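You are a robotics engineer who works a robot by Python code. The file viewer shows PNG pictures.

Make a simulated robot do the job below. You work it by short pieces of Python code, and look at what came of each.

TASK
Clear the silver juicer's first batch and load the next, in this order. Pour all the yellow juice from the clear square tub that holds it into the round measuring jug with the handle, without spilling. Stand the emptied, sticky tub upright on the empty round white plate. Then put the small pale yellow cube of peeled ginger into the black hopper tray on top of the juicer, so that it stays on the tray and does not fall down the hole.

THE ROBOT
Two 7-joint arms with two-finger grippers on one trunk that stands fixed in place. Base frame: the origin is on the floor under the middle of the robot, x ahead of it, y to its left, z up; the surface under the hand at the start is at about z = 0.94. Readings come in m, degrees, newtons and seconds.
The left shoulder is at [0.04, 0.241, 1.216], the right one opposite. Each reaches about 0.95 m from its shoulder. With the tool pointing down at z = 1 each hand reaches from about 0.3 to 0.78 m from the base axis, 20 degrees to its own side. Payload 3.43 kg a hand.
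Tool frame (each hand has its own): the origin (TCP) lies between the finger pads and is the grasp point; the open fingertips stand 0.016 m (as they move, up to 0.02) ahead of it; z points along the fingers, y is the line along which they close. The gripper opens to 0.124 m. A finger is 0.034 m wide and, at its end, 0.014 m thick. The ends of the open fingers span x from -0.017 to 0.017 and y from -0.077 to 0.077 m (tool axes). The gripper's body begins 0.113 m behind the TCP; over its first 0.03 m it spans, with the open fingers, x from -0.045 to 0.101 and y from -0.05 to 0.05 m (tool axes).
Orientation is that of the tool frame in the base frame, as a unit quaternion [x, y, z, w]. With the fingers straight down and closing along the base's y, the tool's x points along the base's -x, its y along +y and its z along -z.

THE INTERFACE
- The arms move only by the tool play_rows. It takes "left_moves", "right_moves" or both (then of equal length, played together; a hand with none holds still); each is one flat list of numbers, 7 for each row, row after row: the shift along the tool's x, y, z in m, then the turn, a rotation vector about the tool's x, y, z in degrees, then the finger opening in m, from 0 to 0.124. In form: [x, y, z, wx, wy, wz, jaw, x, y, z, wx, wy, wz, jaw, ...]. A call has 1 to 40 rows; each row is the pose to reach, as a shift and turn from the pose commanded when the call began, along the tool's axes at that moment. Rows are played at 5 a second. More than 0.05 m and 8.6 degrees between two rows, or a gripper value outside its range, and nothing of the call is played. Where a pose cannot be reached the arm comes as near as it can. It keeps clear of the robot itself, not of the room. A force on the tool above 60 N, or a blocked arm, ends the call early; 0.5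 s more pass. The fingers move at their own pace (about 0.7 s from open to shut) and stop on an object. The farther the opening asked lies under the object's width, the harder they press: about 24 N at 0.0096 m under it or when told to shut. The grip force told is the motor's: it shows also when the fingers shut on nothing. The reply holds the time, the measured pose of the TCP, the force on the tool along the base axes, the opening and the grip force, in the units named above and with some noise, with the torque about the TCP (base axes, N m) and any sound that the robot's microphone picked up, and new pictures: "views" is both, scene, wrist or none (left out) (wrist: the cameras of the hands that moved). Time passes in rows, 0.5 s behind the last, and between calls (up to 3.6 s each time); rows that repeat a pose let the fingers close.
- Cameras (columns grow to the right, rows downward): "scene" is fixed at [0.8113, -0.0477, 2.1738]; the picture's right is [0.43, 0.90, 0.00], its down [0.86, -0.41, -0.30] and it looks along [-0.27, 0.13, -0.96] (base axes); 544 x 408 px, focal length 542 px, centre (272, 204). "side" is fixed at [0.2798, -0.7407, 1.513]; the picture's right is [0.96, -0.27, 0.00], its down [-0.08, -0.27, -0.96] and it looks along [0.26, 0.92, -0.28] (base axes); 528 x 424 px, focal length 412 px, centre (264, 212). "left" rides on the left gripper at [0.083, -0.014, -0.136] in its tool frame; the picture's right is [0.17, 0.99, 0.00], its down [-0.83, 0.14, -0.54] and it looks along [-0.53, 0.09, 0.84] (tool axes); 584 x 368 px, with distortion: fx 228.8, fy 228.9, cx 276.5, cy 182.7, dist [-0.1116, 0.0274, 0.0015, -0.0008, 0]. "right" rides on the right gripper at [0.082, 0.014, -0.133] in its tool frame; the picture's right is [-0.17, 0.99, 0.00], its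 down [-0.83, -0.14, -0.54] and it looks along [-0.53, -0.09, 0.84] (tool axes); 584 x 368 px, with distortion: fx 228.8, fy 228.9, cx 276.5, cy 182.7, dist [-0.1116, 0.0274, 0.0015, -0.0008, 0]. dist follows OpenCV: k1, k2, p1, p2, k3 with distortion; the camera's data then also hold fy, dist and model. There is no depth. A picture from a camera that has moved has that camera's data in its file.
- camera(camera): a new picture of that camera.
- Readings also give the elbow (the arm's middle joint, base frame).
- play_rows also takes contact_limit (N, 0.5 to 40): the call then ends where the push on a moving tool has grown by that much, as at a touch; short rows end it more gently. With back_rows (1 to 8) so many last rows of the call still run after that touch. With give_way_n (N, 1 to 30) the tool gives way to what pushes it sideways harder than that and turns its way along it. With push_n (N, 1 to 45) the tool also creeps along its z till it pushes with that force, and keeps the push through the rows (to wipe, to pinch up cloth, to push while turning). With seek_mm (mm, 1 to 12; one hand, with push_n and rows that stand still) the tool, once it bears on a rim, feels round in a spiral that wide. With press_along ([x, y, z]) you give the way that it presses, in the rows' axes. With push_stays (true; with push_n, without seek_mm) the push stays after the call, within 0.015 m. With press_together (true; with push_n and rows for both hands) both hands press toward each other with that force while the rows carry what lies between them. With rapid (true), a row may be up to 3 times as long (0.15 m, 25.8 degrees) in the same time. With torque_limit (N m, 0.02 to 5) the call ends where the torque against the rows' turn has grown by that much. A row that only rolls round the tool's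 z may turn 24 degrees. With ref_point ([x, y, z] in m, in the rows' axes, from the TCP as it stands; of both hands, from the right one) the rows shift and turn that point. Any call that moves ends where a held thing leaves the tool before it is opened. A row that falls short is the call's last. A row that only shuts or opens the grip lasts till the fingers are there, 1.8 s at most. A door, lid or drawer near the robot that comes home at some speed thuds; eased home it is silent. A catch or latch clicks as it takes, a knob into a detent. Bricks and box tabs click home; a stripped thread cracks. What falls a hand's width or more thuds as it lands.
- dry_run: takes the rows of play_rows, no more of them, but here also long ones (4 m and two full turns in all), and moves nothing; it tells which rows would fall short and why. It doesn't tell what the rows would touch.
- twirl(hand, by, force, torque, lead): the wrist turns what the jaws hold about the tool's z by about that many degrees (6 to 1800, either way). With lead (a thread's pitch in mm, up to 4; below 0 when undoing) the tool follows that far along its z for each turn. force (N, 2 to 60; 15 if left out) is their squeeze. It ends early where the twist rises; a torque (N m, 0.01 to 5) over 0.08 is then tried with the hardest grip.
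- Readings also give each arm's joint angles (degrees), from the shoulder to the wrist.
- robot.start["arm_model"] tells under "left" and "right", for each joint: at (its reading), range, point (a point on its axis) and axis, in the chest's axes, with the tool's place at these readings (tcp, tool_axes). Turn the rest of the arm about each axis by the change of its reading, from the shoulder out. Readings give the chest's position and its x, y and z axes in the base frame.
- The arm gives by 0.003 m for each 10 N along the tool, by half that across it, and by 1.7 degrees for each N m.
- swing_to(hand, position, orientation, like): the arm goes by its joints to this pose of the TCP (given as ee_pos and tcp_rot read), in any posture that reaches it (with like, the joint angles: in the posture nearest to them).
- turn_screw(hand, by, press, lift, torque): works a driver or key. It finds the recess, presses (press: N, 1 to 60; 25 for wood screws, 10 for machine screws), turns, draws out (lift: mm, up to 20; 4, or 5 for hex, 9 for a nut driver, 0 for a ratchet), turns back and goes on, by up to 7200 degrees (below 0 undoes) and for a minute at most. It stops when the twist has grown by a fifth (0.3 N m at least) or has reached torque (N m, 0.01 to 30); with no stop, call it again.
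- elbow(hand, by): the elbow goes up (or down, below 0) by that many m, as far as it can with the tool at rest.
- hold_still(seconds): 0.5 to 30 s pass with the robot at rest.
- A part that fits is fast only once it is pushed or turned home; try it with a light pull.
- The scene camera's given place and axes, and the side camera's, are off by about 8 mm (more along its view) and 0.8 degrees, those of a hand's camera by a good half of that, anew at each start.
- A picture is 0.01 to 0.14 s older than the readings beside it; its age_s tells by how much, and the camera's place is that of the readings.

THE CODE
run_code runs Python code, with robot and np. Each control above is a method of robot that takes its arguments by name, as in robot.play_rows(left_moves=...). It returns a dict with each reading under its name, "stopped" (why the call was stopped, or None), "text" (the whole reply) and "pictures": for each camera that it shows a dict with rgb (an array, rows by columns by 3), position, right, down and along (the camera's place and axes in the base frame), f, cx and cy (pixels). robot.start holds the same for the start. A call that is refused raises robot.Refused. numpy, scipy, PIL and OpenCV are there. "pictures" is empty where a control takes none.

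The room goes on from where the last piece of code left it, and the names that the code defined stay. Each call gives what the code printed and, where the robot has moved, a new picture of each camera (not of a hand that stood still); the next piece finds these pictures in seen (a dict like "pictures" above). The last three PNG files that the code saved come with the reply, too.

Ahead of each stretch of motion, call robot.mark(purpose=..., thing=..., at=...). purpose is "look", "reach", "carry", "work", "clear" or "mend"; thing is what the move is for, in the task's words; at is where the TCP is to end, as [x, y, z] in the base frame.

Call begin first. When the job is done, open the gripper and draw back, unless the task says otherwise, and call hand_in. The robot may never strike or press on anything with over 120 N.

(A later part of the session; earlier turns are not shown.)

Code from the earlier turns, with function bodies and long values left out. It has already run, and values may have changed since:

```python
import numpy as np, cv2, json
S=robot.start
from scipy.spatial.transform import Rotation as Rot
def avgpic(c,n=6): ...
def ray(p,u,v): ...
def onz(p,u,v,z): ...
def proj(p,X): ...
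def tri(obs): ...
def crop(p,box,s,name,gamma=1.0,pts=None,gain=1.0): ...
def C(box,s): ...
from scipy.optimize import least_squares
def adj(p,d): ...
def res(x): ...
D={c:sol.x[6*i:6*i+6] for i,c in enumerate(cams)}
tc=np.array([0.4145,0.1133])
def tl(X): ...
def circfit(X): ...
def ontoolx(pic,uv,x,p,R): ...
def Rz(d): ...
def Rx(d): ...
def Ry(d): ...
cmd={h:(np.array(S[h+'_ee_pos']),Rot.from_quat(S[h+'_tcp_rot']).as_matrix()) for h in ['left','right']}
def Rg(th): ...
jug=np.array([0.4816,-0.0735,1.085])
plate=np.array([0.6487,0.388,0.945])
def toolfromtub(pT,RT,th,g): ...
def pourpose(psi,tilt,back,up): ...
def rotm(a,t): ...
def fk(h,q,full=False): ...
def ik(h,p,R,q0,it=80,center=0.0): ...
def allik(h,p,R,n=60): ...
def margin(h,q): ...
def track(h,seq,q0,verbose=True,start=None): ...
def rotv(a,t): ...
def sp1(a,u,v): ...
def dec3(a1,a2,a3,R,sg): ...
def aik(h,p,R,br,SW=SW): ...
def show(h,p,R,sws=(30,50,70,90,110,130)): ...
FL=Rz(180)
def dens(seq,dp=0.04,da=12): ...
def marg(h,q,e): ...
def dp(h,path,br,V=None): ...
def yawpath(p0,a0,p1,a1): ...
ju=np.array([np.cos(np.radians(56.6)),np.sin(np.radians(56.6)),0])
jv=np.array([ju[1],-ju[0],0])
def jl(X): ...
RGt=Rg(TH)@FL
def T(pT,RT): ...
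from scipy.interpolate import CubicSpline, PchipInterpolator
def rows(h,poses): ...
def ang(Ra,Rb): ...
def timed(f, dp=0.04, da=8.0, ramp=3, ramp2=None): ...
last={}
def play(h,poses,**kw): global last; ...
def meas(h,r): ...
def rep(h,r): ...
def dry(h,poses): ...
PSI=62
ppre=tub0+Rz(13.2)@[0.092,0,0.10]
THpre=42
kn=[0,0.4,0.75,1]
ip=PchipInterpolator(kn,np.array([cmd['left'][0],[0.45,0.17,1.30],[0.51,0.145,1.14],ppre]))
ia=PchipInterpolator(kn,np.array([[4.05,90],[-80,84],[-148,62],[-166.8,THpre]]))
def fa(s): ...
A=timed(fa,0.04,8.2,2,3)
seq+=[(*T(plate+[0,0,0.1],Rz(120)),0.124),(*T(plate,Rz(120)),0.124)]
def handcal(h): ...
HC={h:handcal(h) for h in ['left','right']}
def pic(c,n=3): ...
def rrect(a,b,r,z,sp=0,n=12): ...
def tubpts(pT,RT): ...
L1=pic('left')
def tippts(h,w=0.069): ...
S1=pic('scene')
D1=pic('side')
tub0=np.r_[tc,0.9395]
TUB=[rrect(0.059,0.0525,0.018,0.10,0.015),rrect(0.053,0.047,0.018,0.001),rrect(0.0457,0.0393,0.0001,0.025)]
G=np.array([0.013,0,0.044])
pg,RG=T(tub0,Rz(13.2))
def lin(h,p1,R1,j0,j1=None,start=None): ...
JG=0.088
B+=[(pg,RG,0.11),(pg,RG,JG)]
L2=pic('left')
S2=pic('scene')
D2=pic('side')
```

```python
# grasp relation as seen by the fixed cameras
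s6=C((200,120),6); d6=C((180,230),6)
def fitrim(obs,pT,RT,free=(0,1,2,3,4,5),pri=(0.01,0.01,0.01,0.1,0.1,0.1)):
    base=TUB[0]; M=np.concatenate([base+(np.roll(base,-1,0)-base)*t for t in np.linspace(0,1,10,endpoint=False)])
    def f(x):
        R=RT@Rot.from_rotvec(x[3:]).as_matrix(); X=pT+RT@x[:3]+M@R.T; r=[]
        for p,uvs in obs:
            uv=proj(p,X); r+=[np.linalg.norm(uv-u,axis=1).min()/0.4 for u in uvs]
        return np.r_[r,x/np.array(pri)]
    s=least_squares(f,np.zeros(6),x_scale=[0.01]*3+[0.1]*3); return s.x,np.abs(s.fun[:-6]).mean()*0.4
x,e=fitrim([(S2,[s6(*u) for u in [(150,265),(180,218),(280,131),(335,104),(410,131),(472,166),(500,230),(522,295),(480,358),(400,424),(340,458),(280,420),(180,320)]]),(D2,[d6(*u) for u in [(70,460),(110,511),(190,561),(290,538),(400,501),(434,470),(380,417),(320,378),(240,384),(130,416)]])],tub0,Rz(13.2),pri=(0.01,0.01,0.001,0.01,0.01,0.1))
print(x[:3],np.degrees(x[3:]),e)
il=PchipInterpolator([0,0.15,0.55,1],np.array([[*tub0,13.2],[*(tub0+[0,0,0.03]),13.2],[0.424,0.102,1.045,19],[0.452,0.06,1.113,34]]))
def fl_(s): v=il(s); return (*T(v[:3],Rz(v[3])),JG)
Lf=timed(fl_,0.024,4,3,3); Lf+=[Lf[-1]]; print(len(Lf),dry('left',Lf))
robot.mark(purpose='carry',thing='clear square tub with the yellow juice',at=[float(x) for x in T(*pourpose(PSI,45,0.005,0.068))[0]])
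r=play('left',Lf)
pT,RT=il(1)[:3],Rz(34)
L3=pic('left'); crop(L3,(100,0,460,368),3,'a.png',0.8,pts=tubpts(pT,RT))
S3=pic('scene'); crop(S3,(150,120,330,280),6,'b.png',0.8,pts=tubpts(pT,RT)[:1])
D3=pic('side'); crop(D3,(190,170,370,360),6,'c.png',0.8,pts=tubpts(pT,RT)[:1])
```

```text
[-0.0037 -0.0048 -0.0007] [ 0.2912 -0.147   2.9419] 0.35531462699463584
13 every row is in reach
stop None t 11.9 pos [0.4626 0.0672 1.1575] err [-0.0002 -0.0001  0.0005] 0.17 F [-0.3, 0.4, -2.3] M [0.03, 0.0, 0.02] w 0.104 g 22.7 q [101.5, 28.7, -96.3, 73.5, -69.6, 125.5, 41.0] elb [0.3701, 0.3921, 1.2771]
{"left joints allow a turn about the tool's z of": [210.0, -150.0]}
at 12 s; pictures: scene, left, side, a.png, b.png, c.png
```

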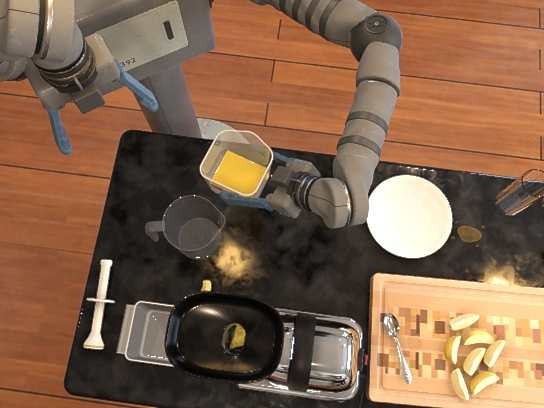

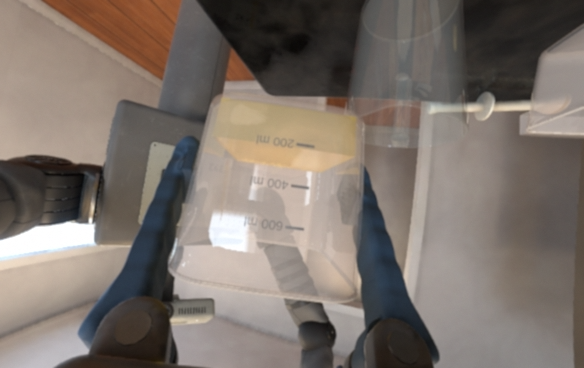

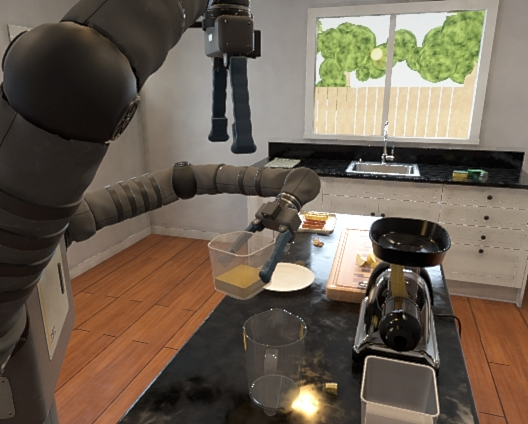

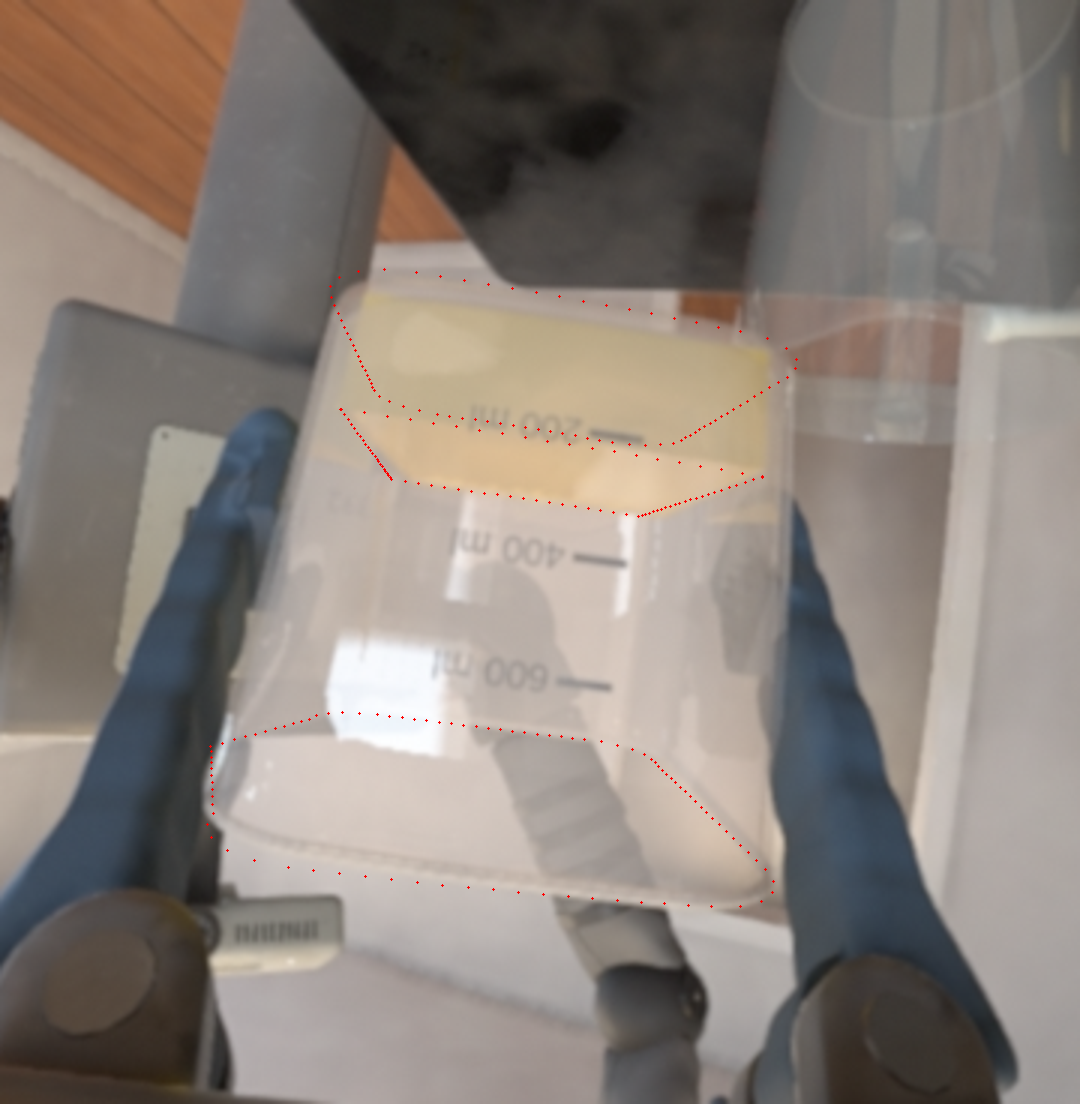

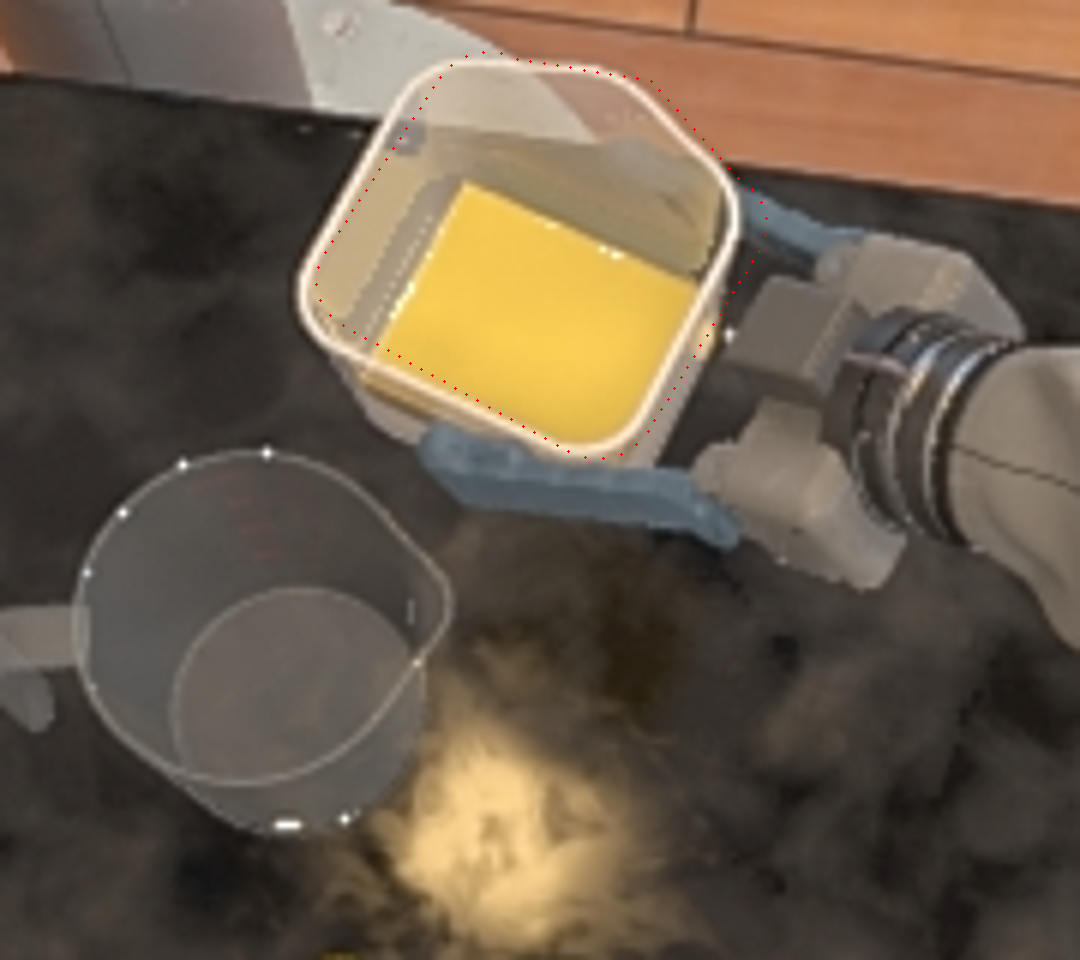

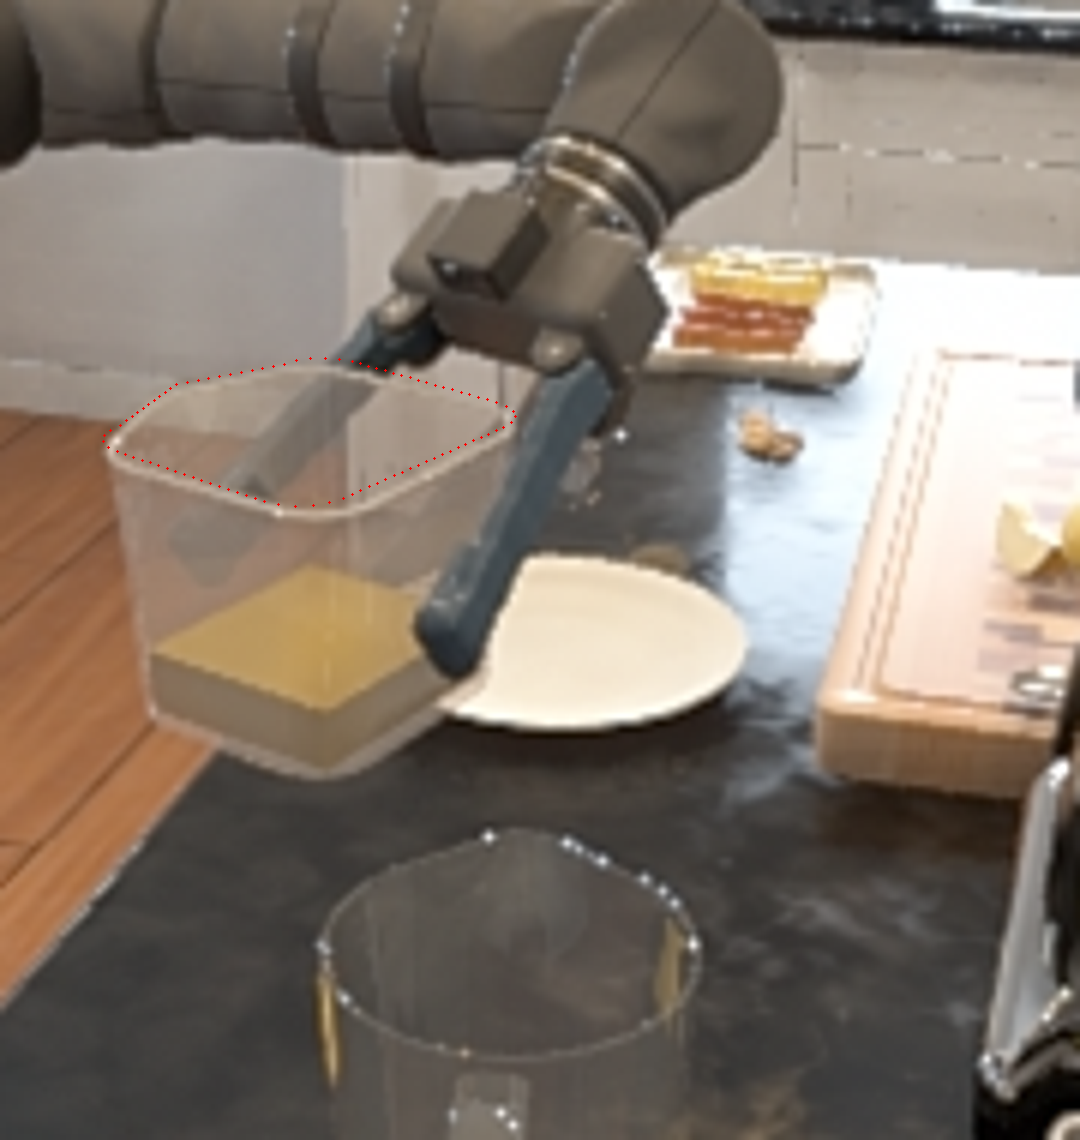

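```python
s7=C((150,120),6); d7=C((190,170),6)
x,e=fitrim([(S3,[s7(*u) for u in [(303,290),(340,207),(400,108),(460,63),(540,66),(610,72),(680,135),(735,205),(700,305),(650,400),(590,452),(480,410),(370,361)]]),(D3,[d7(*u) for u in [(110,450),(180,481),(280,512),(400,485),(480,445),(510,418),(440,390),(310,366),(230,378),(140,416)]])],pT,RT,pri=(0.01,0.01,0.002,0.01,0.01,0.1))
print(x[:3],np.degrees(x[3:]),e)
dT=np.array([-0.0043,-0.0037,0.0]); dR=Rz(2.8)
G_old,RGt_old=G.copy(),RGt.copy()
G=dR.T@(G_old-dT); RGt=dR.T@RGt_old
pT3=pT+RT@dT; yaw3=34+2.8
print(G,T(pT3,Rz(yaw3))[0]-cmd['left'][0])
def box(x0,x1,y0,y1,z0,z1,st=0.008):
    g=np.meshgrid(*[np.linspace(a,b,max(2,int((b-a)/st)+1)) for a,b in [(x0,x1),(y0,y1),(z0,z1)]]); X=np.stack([a.ravel() for a in g],1)
    return X[(np.isclose(X,[x0,y0,z0])|np.isclose(X,[x1,y1,z1])).any(1)]
def handpts(w):
    L=[]
    for s in (-1,1):
        for z in np.linspace(-0.11,0.018,20):
            yc=0.039+(w/2+0.008-0.039)*(z+0.11)/0.115; hw=0.017 if z>-0.005 else 0.0125
            for x_ in (-hw,0,hw):
                for dy in (-0.008,0.008): L.append([x_,s*(yc+dy),z])
    L=[np.array(L),box(-0.03,0.05,-0.058,0.058,-0.165,-0.1),box(-0.05,-0.02,-0.018,0.018,-0.17,-0.12),box(0.04,0.103,-0.035,0.035,-0.16,-0.113)]
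    t=np.linspace(0,2*np.pi,24,endpoint=False)
    L+=[np.c_[r_*np.cos(t),r_*np.sin(t),np.full(24,z)] for z,r_ in [(-0.17,0.038),(-0.19,0.038),(-0.21,0.05),(-0.235,0.065),(-0.26,0.065),(-0.29,0.05)]]
    return np.concatenate(L)
TUBS=np.concatenate([rrect(0.054+0.065*h_,0.048+0.06*h_,0.018,h_,max(0,(h_-0.06)*0.375)) for h_ in np.linspace(0,0.1,15)])
from scipy.spatial import cKDTree
t=np.linspace(0,2*np.pi,120,endpoint=False)
JUG=[]
for z in np.linspace(0.94,1.086,40):
    rr=0.049+(z-0.94)/0.146*0.0115+0.012*np.clip((z-1.05)/0.036,0,1)*np.clip(1-np.abs(t-np.radians(68))/0.6,0,1)
    JUG.append(np.c_[jug[0]+rr*np.cos(t),jug[1]+rr*np.sin(t),np.full(120,z)])
JUG.append(box(0.055,0.1,-0.011,0.011,0.98,1.078,0.004)@Rz(248).T+[jug[0],jug[1],0]); JUG=np.concatenate(JUG)
def jw(X): X=np.atleast_2d(X); return np.array([jug[0],jug[1],0])+X[:,:1]*ju+X[:,1:2]*jv+X[:,2:]*np.array([0,0,1])
HOP=np.concatenate([jw(rrect(0.088+0.01*k,0.061+0.01*k,0.045,1.21+0.045*k)+[0.12,0.225,0]) for k in np.linspace(0,1,10)]+[jw(rrect(0.088*k,0.061*k,0.045*k,1.21)+[0.12,0.225,0]) for k in (0.5,0.6,0.7,0.8,0.9)])
JUI=np.concatenate([jw(box(0.13,0.39,0.137,0.312,0.94,0.99,0.005)),jw(box(0.17,0.39,0.15,0.3,0.99,1.17,0.005)),jw(box(0.235,0.28,0.145,0.305,1.0,1.21,0.005)),jw(box(0.01,0.17,0.185,0.265,1.05,1.135,0.005)),jw(box(0.105,0.16,0.195,0.255,1.13,1.21,0.005))])
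BIN=jw(box(-0.11,0.032,0.168,0.29,0.94,1.04,0.005))
OB={k:cKDTree(v) for k,v in dict(jug=JUG,hop=HOP,jui=JUI,bin=BIN).items()}
def clear(X): return {k:round(float(v.query(X)[0].min()),3) for k,v in OB.items()}
PSI=63
pk=np.array([[25,-0.017,0.104],[45,0.002,0.074],[60,0.011,0.053],[75,0.014,0.034],[90,0.012,0.023],[105,0.008,0.023],[118,0.005,0.028]])
ipour=PchipInterpolator(pk[:,0],pk[:,1:])
def PP(t): return pourpose(PSI,t,*ipour(t))
HP=handpts(0.104)
for tt in (25,35,45,52,60,68,75,82,90,105,118):
    a,b=PP(tt); p,R=T(a,b); print(tt,np.round(a,3),'tub',clear(a+TUBS@b.T),'hand',clear(p+HP@R.T),np.round(aik('left',p,R,1,np.array([100.]))[0]))
```

```text
[-0.0053 -0.0031  0.0001] [0.4419 0.0421 3.6251] 0.4750303496468427
[0.0175 0.0029 0.044 ] [0. 0. 0.]
25 [ 0.559 -0.113  1.127] tub {'jug': 0.021, 'hop': 0.063, 'jui': 0.056, 'bin': 0.111} hand {'jug': 0.046, 'hop': 0.052, 'jui': 0.057, 'bin': 0.134} [[104.  25. -99.  81. -45.  65.  67.]]
35 [ 0.576 -0.122  1.131] tub {'jug': 0.018, 'hop': 0.05, 'jui': 0.046, 'bin': 0.107} hand {'jug': 0.029, 'hop': 0.04, 'jui': 0.045, 'bin': 0.14} [[103.  26. -99.  83. -42.  56.  61.]]
45 [ 0.589 -0.128  1.136] tub {'jug': 0.029, 'hop': 0.041, 'jui': 0.046, 'bin': 0.098} hand {'jug': 0.013, 'hop': 0.033, 'jui': 0.04, 'bin': 0.125} [[ 102.   28. -100.   87.  -39.   47.   54.]]
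52 [ 0.595 -0.131  1.141] tub {'jug': 0.035, 'hop': 0.035, 'jui': 0.052, 'bin': 0.091} hand {'jug': 0.012, 'hop': 0.032, 'jui': 0.041, 'bin': 0.116} [[ 102.   29. -100.   89.  -35.   41.   48.]]
60 [ 0.599 -0.133  1.146] tub {'jug': 0.038, 'hop': 0.029, 'jui': 0.058, 'bin': 0.086} hand {'jug': 0.014, 'hop': 0.034, 'jui': 0.046, 'bin': 0.107} [[ 101.   31. -101.   92.  -29.   34.   39.]]
68 [ 0.598 -0.133  1.152] tub {'jug': 0.037, 'hop': 0.027, 'jui': 0.063, 'bin': 0.085} hand {'jug': 0.015, 'hop': 0.039, 'jui': 0.053, 'bin': 0.099} [[ 100.   33. -101.   95.  -20.   28.   26.]]
75 [ 0.596 -0.132  1.158] tub {'jug': 0.037, 'hop': 0.033, 'jui': 0.068, 'bin': 0.087} hand {'jug': 0.013, 'hop': 0.048, 'jui': 0.061, 'bin': 0.096} [[  98.   34. -102.   98.   -9.   24.   11.]]
82 [ 0.59  -0.129  1.165] tub {'jug': 0.036, 'hop': 0.042, 'jui': 0.07, 'bin': 0.092} hand {'jug': 0.013, 'hop': 0.059, 'jui': 0.071, 'bin': 0.096} [[  97.   36. -103.  100.    5.   22.   -9.]]
90 [ 0.581 -0.124  1.175] tub {'jug': 0.037, 'hop': 0.055, 'jui': 0.073, 'bin': 0.102} hand {'jug': 0.016, 'hop': 0.075, 'jui': 0.082, 'bin': 0.1} [[  96.   37. -103.  103.   22.   22.  -34.]]
105 [ 0.559 -0.113  1.199] tub {'jug': 0.038, 'hop': 0.085, 'jui': 0.087, 'bin': 0.13} hand {'jug': 0.029, 'hop': 0.11, 'jui': 0.098, 'bin': 0.118} [[  94.   39. -104.  107.   42.   28.  -71.]]
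118 [ 0.536 -0.101  1.22 ] tub {'jug': 0.042, 'hop': 0.094, 'jui': 0.109, 'bin': 0.159} hand {'jug': 0.03, 'hop': 0.117, 'jui': 0.109, 'bin': 0.14} [[  92.   41. -105.  109.   46.   36.  -93.]]
at 12 s; pictures: none, as the robot has not moved
```

```python
pk=np.array([[25,-0.017,0.108],[45,0.001,0.078],[60,0.010,0.056],[75,0.013,0.037],[90,0.012,0.025],[105,0.008,0.022],[118,0.005,0.025]])
ipour=PchipInterpolator(pk[:,0],pk[:,1:])
ic=PchipInterpolator([0,0.3,0.55,0.78,1],np.array([[*pT3,yaw3,0],[0.478,-0.012,1.119,48,0],[0.515,-0.072,1.125,58,8],[*PP(26)[0]+[0,0.002,0.002],PSI-0.5,26],[*PP(45)[0],PSI,45]]))
def tubc(s): v=ic(s); return v[:3],Rz(v[3])@Rx(-v[4])
for s in np.linspace(0,1,11):
    a,b=tubc(s); p,R=T(a,b); print(round(s,1),clear(a+TUBS@b.T),clear(p+HP@R.T))
Cc=timed(lambda s:(*T(*tubc(s)),JG),0.02,5,3,3)
mn=min(min(clear(p+HP@R.T).values()) for p,R,_ in Cc)
d=dry('left',Cc+[(*T(*PP(t_)),JG) for t_ in range(50,119,6)]); print(len(Cc),mn,d)
if mn>0.012 and d.startswith('every'):
    r=play('left',Cc)
    pT,RT=PP(45)
    jr=[np.c_[jug[0]+0.059*np.cos(t),jug[1]+0.059*np.sin(t),np.full(120,1.085)][::2]]
    L4=pic('left'); crop(L4,(0,0,460,368),3,'a.png',0.8,pts=tubpts(pT,RT)[:1]+jr)
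    S4=pic('scene'); crop(S4,(130,160,290,320),6,'b.png',0.8,pts=tubpts(pT,RT)[:1])
    D4=pic('side'); crop(D4,(220,190,420,380),6,'c.png',0.8,pts=tubpts(pT,RT)[:1])
```

```text
0.0 {'jug': 0.031, 'hop': 0.189, 'jui': 0.19, 'bin': 0.232} {'jug': 0.048, 'hop': 0.141, 'jui': 0.119, 'bin': 0.223}
0.1 {'jug': 0.029, 'hop': 0.173, 'jui': 0.178, 'bin': 0.214} {'jug': 0.049, 'hop': 0.133, 'jui': 0.113, 'bin': 0.206}
0.2 {'jug': 0.031, 'hop': 0.155, 'jui': 0.165, 'bin': 0.195} {'jug': 0.051, 'hop': 0.122, 'jui': 0.104, 'bin': 0.188}
0.3 {'jug': 0.033, 'hop': 0.136, 'jui': 0.153, 'bin': 0.176} {'jug': 0.053, 'hop': 0.108, 'jui': 0.095, 'bin': 0.17}
0.4 {'jug': 0.034, 'hop': 0.117, 'jui': 0.143, 'bin': 0.156} {'jug': 0.057, 'hop': 0.098, 'jui': 0.089, 'bin': 0.153}
0.5 {'jug': 0.033, 'hop': 0.099, 'jui': 0.123, 'bin': 0.138} {'jug': 0.052, 'hop': 0.09, 'jui': 0.086, 'bin': 0.141}
0.6 {'jug': 0.033, 'hop': 0.084, 'jui': 0.097, 'bin': 0.124} {'jug': 0.048, 'hop': 0.08, 'jui': 0.077, 'bin': 0.136}
0.7 {'jug': 0.03, 'hop': 0.072, 'jui': 0.071, 'bin': 0.118} {'jug': 0.056, 'hop': 0.06, 'jui': 0.067, 'bin': 0.138}
0.8 {'jug': 0.026, 'hop': 0.057, 'jui': 0.055, 'bin': 0.117} {'jug': 0.046, 'hop': 0.046, 'jui': 0.053, 'bin': 0.142}
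0.9 {'jug': 0.024, 'hop': 0.046, 'jui': 0.049, 'bin': 0.111} {'jug': 0.031, 'hop': 0.037, 'jui': 0.045, 'bin': 0.144}
1.0 {'jug': 0.032, 'hop': 0.039, 'jui': 0.05, 'bin': 0.101} {'jug': 0.017, 'hop': 0.033, 'jui': 0.042, 'bin': 0.128}
18 0.017 every row is in reach
stop None t 16.0 pos [ 0.5662 -0.0979  1.1681] err [-0.0002 -0.0008 -0.001 ] 0.33 F [-0.4, -0.2, -2.3] M [0.01, -0.03, 0.0] w 0.104 g 23.0 q [88.3, 27.8, -78.0, 86.7, -66.2, 57.7, 67.2] elb [0.3788, 0.3858, 1.2112]
{"left joints allow a turn about the tool's z of": [240.0, -170.0]}
at 16 s; pictures: scene, left, side, a.png, b.png, c.png
```

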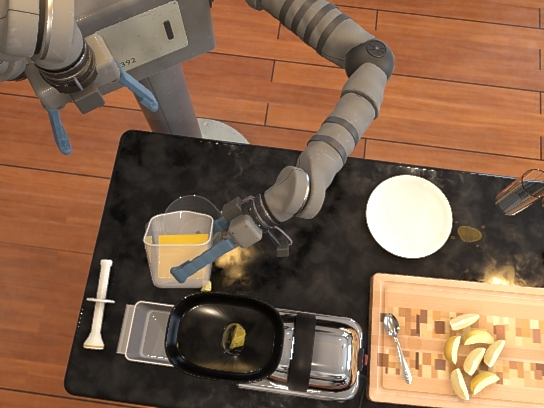

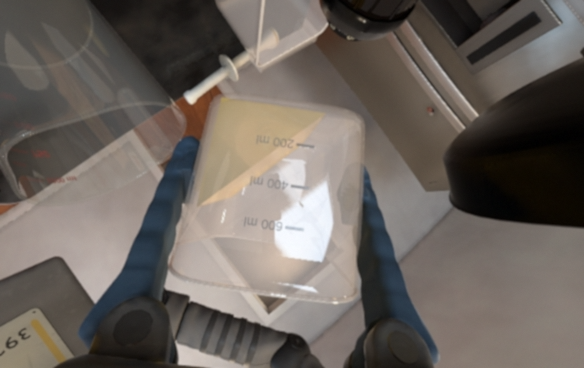

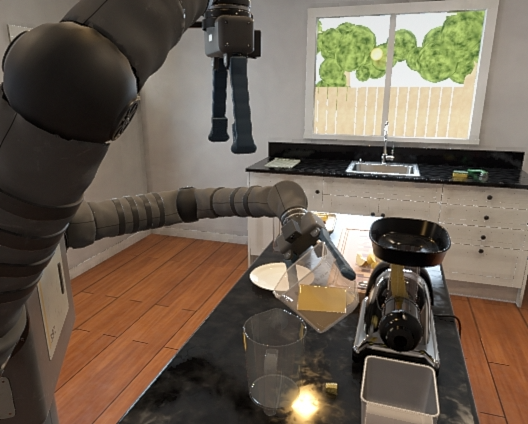

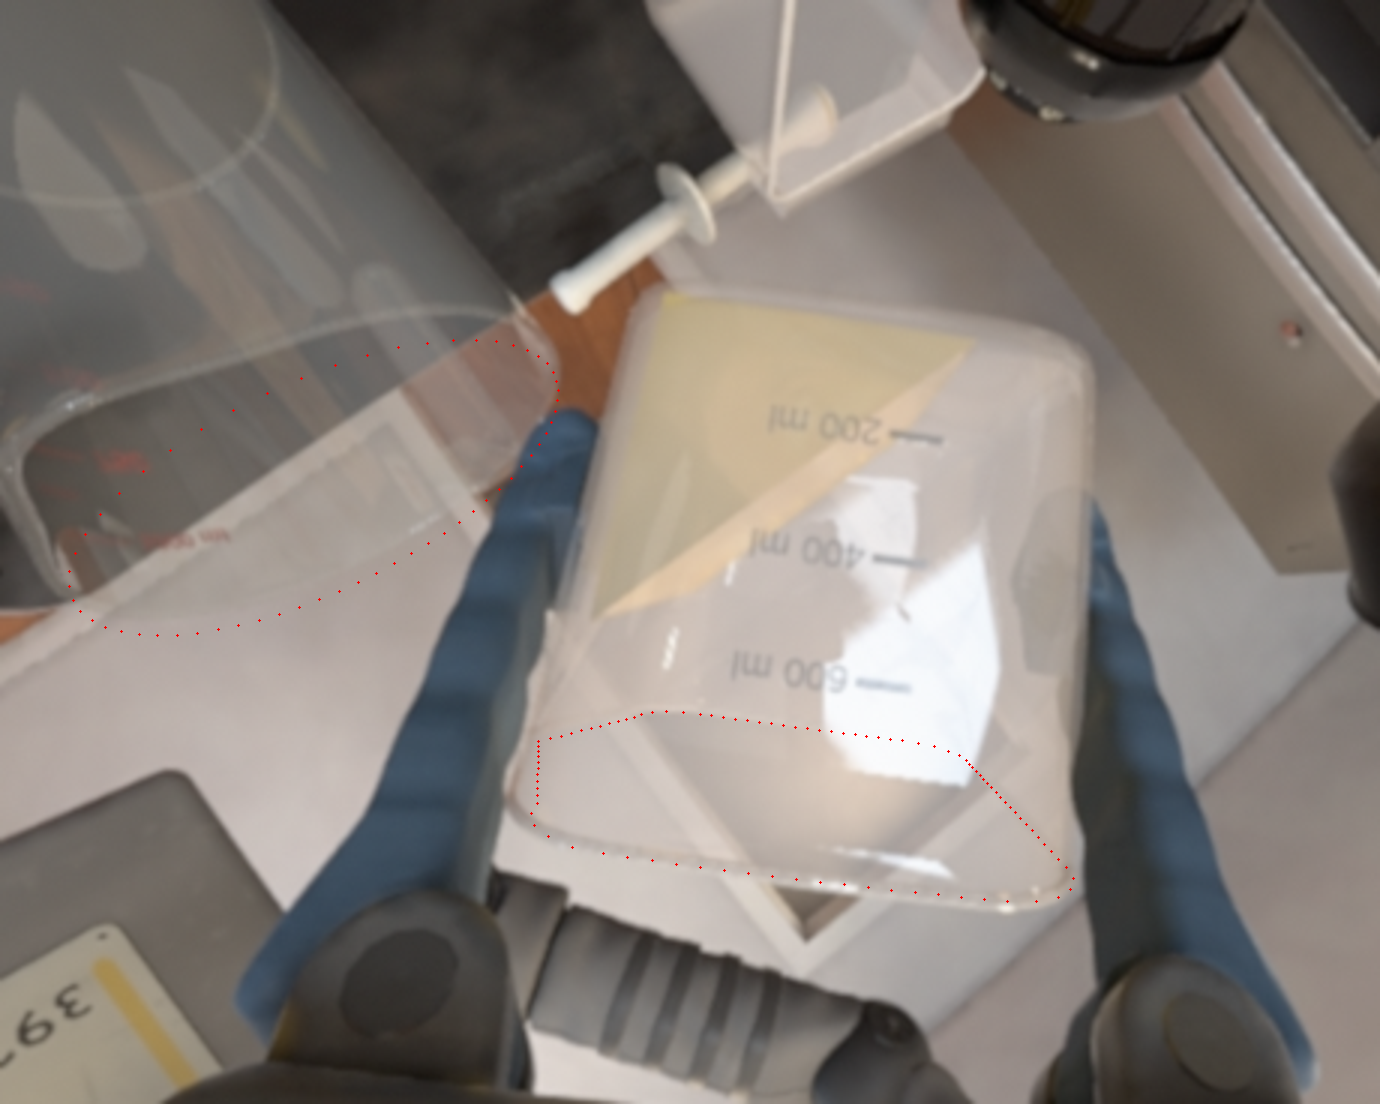

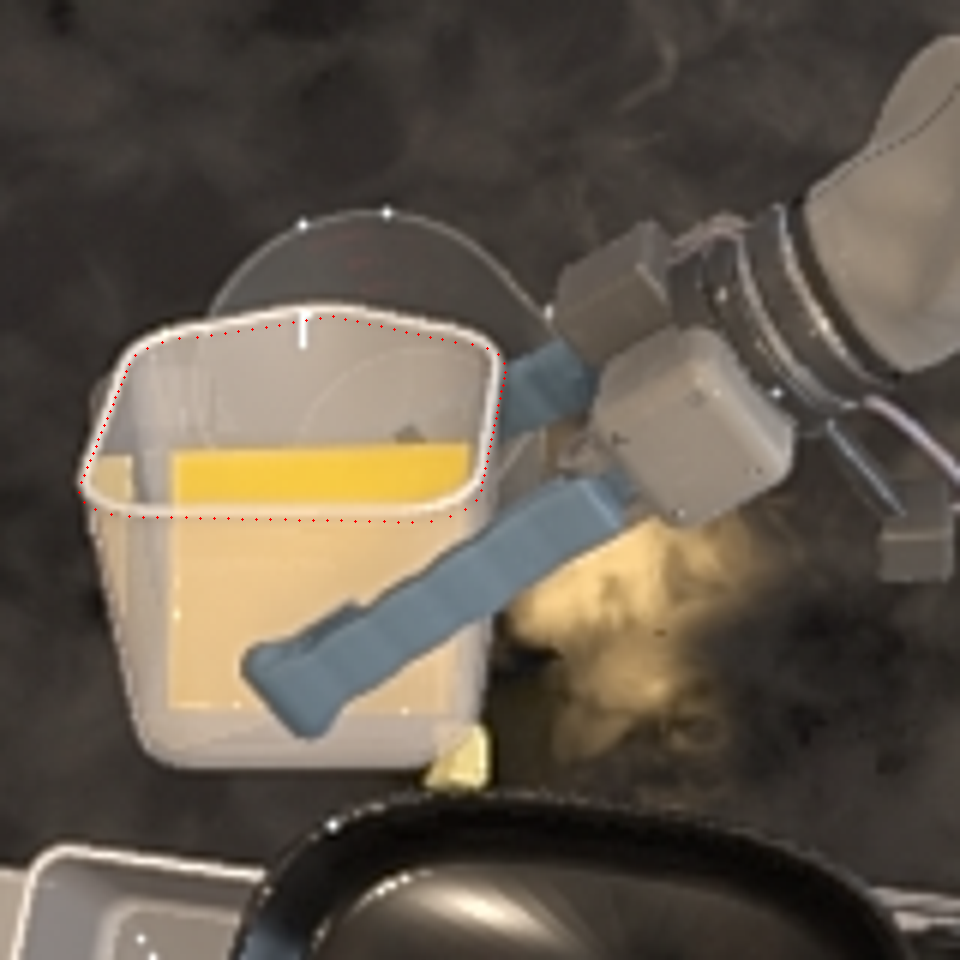

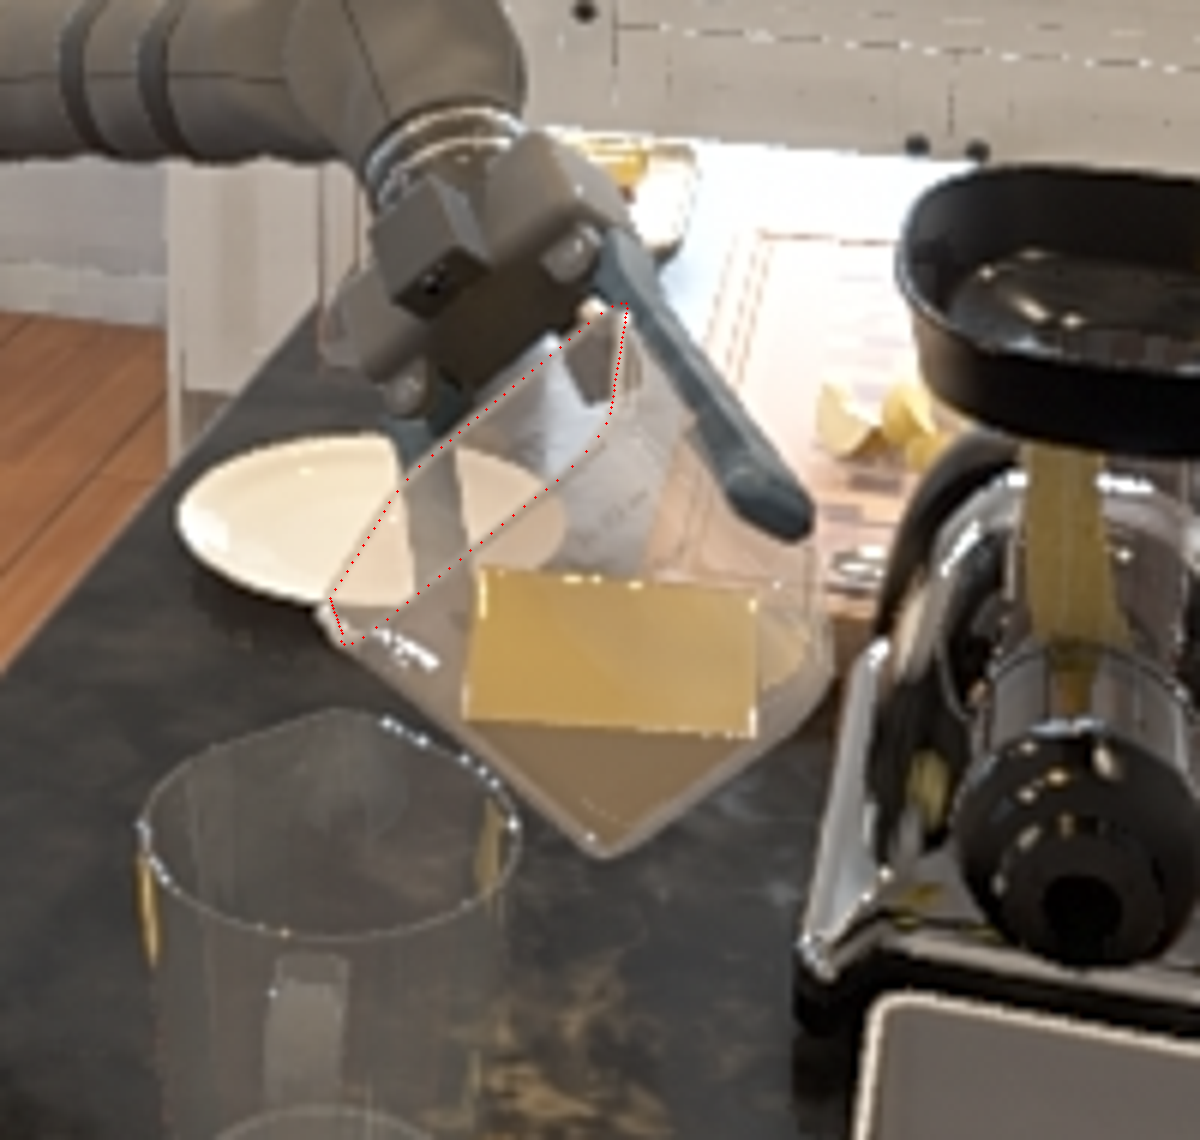

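```python
pk=np.array([[25,-0.017,0.108],[45,0.001,0.078],[60,0.004,0.056],[75,0.005,0.037],[90,0.007,0.025],[105,0.007,0.022],[118,0.006,0.025]])
ipour=PchipInterpolator(pk[:,0],pk[:,1:])
ts=[46]+list(np.linspace(47.5,72,15))
Pq=[(*T(*PP(t_)),JG) for t_ in ts]
d=dry('left',Pq+[(*T(*PP(t_)),JG) for t_ in range(75,119,3)]); print(d,min(min(clear(p+HP@R.T).values()) for p,R,_ in Pq))
if d.startswith('every'):
    robot.mark(purpose='work',thing='pour the yellow juice into the measuring jug',at=[float(x) for x in T(*PP(116))[0]])
    r=play('left',Pq,views='both')
    print(r['pictures'].keys())
    crop(r['pictures']['left'],(0,0,460,368),3,'a.png',0.8)
    crop(r['pictures']['scene'],(130,160,290,320),6,'b.png',0.8)
    crop(r['pictures']['side'] if 'side' in r['pictures'] else pic('side',1),(220,230,400,424),6,'c.png',0.8)
```

```text
every row is in reach 0.013
stop None t 19.6 pos [ 0.5608 -0.0938  1.167 ] err [ 0.0018 -0.0004 -0.0024] 0.37 F [-0.3, -0.1, -1.5] M [0.02, -0.05, -0.01] w 0.104 g 22.7 q [76.3, 33.3, -70.4, 98.7, -69.0, 38.7, 53.1] elb [0.356, 0.4187, 1.1499]
{"left joints allow a turn about the tool's z of": [220.0, -220.0]}
dict_keys(['scene', 'left'])
at 21 s; pictures: scene, left, side, a.png, b.png, c.png
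```

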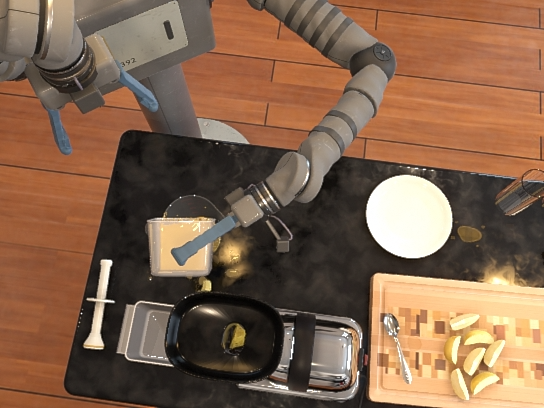

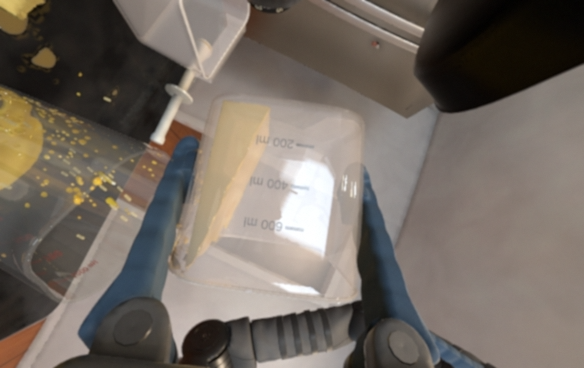

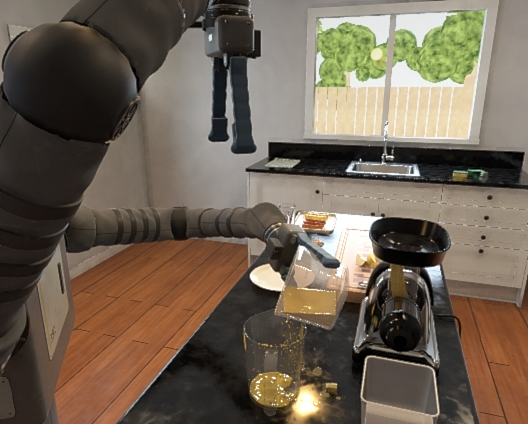

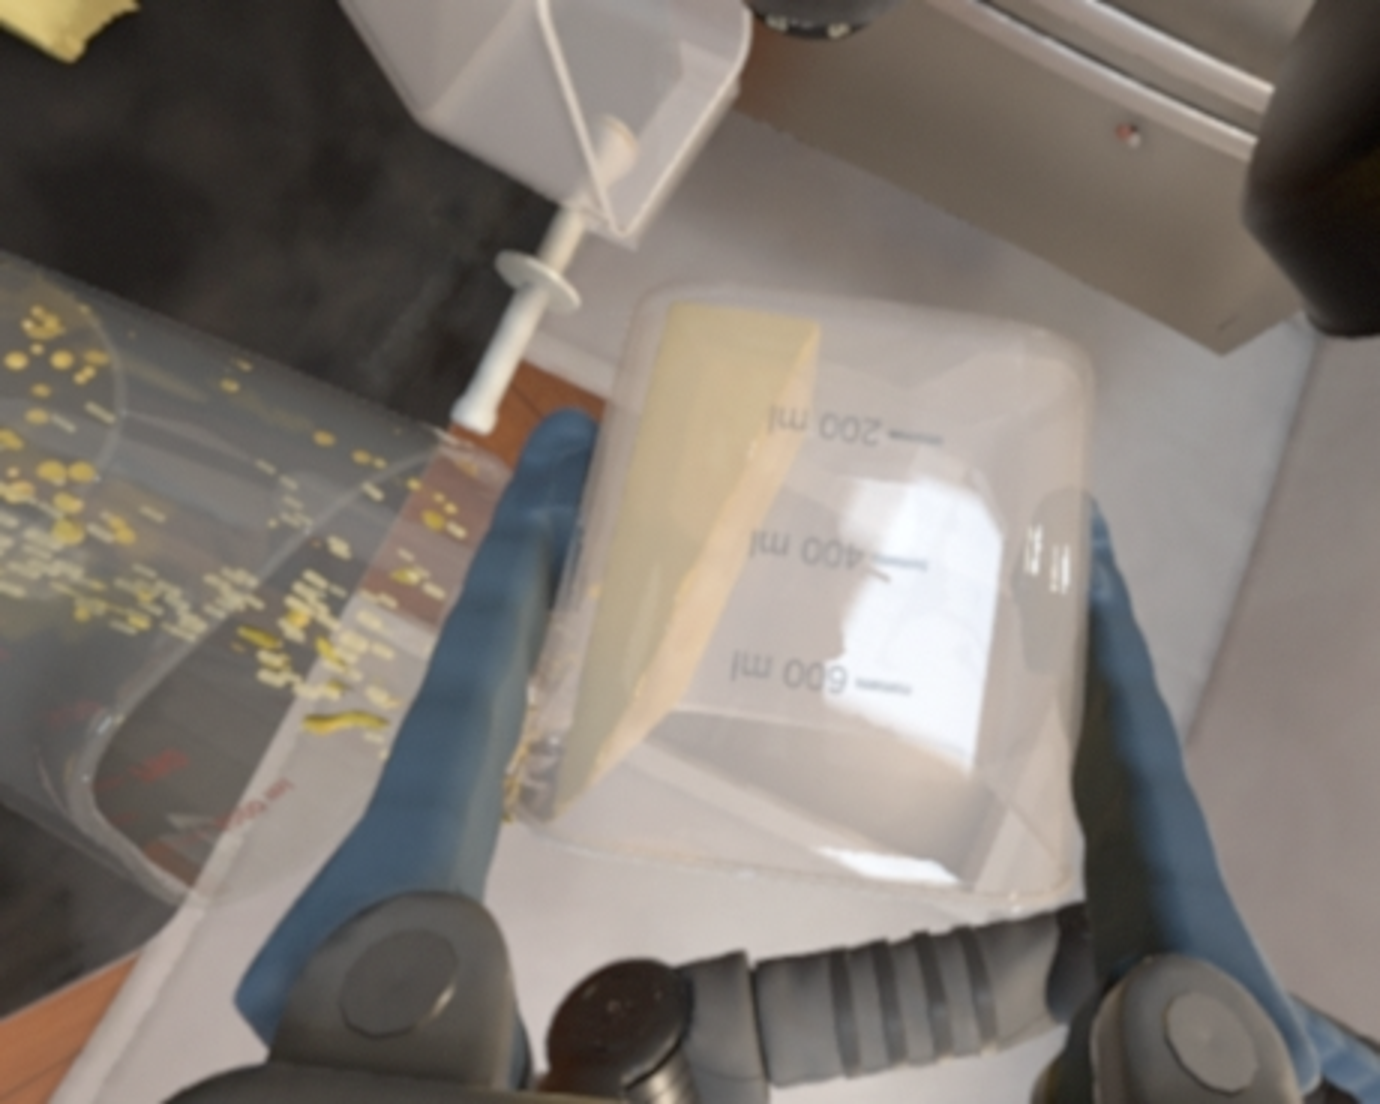

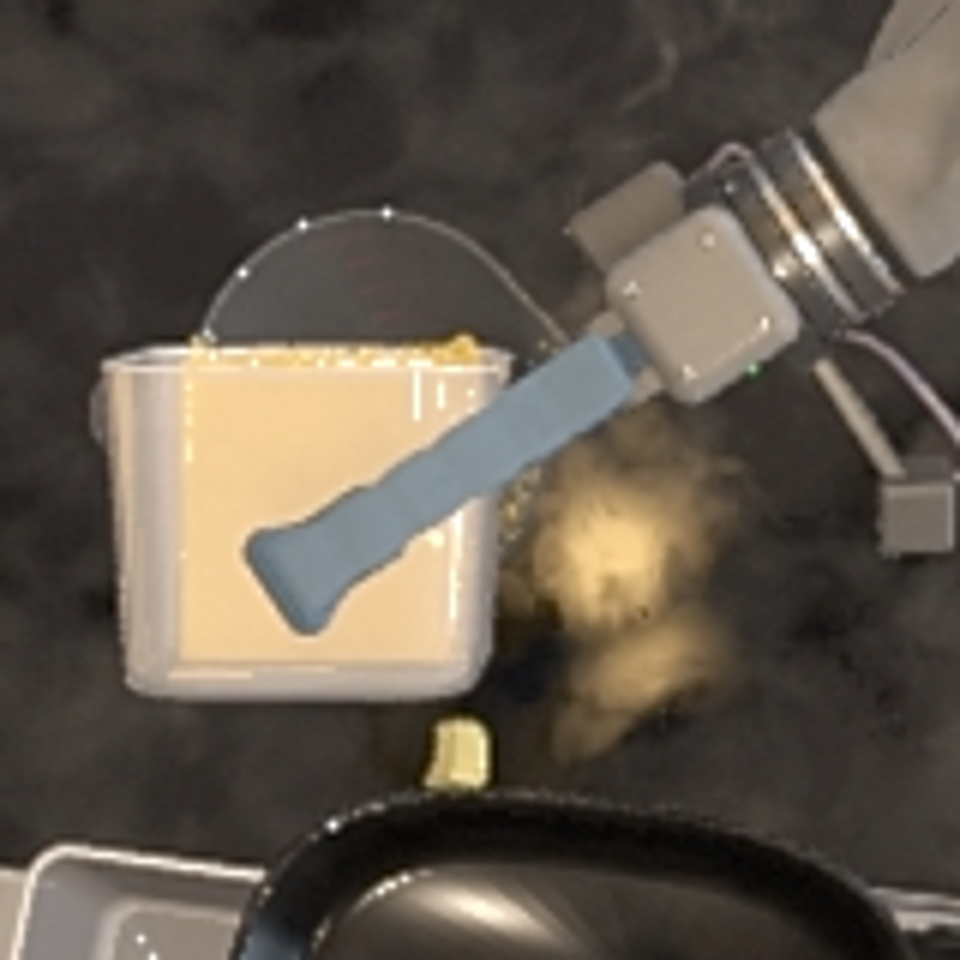

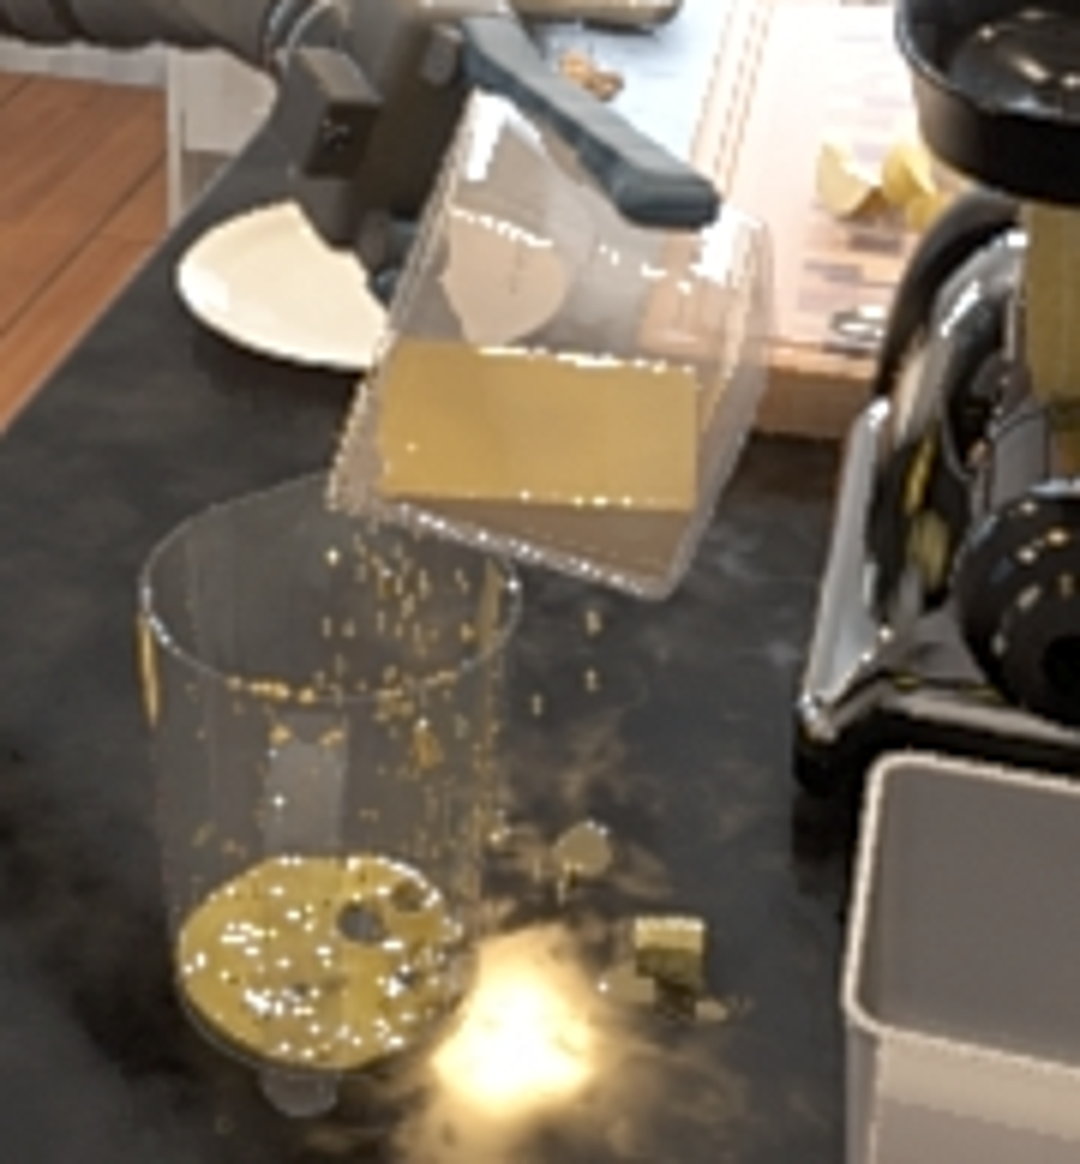

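```python
seen72=dict(seen)
pk2=np.array([[72,*ipour(72),0],[77,-0.002,0.032,0.004],[83,0.002,0.025,0.004],[90,0.006,0.019,0.004],[98,0.007,0.012,0.004],[106,0.006,0.008,0.004],[120,0.004,0.010,0.004]])
ip2=PchipInterpolator(pk2[:,0],pk2[:,1:])
def PP2(t):
    b,u,a=ip2(t); p,R=pourpose(PSI,t,b,u); return p+Rz(PSI)@[a,0,0],R
ts=[75,78,80.5,83,85,87,89,91,93,95,97,99.5,102,105,108,111,114,117,119,120]
Pq=[(*T(*PP2(t_)),JG) for t_ in ts]
cl=[OB['jug'].query(p+HP@R.T)[0].min() for p,R,_ in Pq]; print(np.round(cl,3))
Pq=[(p+[0,0,max(0,0.009-c)],R,j) for (p,R,j),c in zip(Pq,cl)]
r=play('left',Pq,views='both')
crop(r['pictures']['left'],(0,0,460,368),3,'a.png',0.8)
crop(r['pictures']['scene'],(130,160,290,320),6,'b.png',0.8)
crop(pic('side',1),(200,230,380,424),6,'c.png',0.8)
```

```text
[0.011 0.01  0.011 0.012 0.012 0.012 0.011 0.011 0.011 0.011 0.011 0.012 0.013 0.014 0.017 0.02  0.022 0.022 0.023 0.023]
stop None t 29.5 pos [ 0.5103 -0.0644  1.1794] err [ 0.001  -0.0009  0.0004] 0.18 F [1.0, -0.2, -0.9] M [-0.01, -0.02, 0.0] w 0.1035 g 21.7 q [42.4, 28.8, -42.4, 107.6, -61.1, 37.9, -10.1] elb [0.2812, 0.3994, 0.9891]
{"left joints allow a turn about the tool's z of": [170.0, -290.0]}
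at 30 s; pictures: scene, left, side, a.png, b.png, c.png
```

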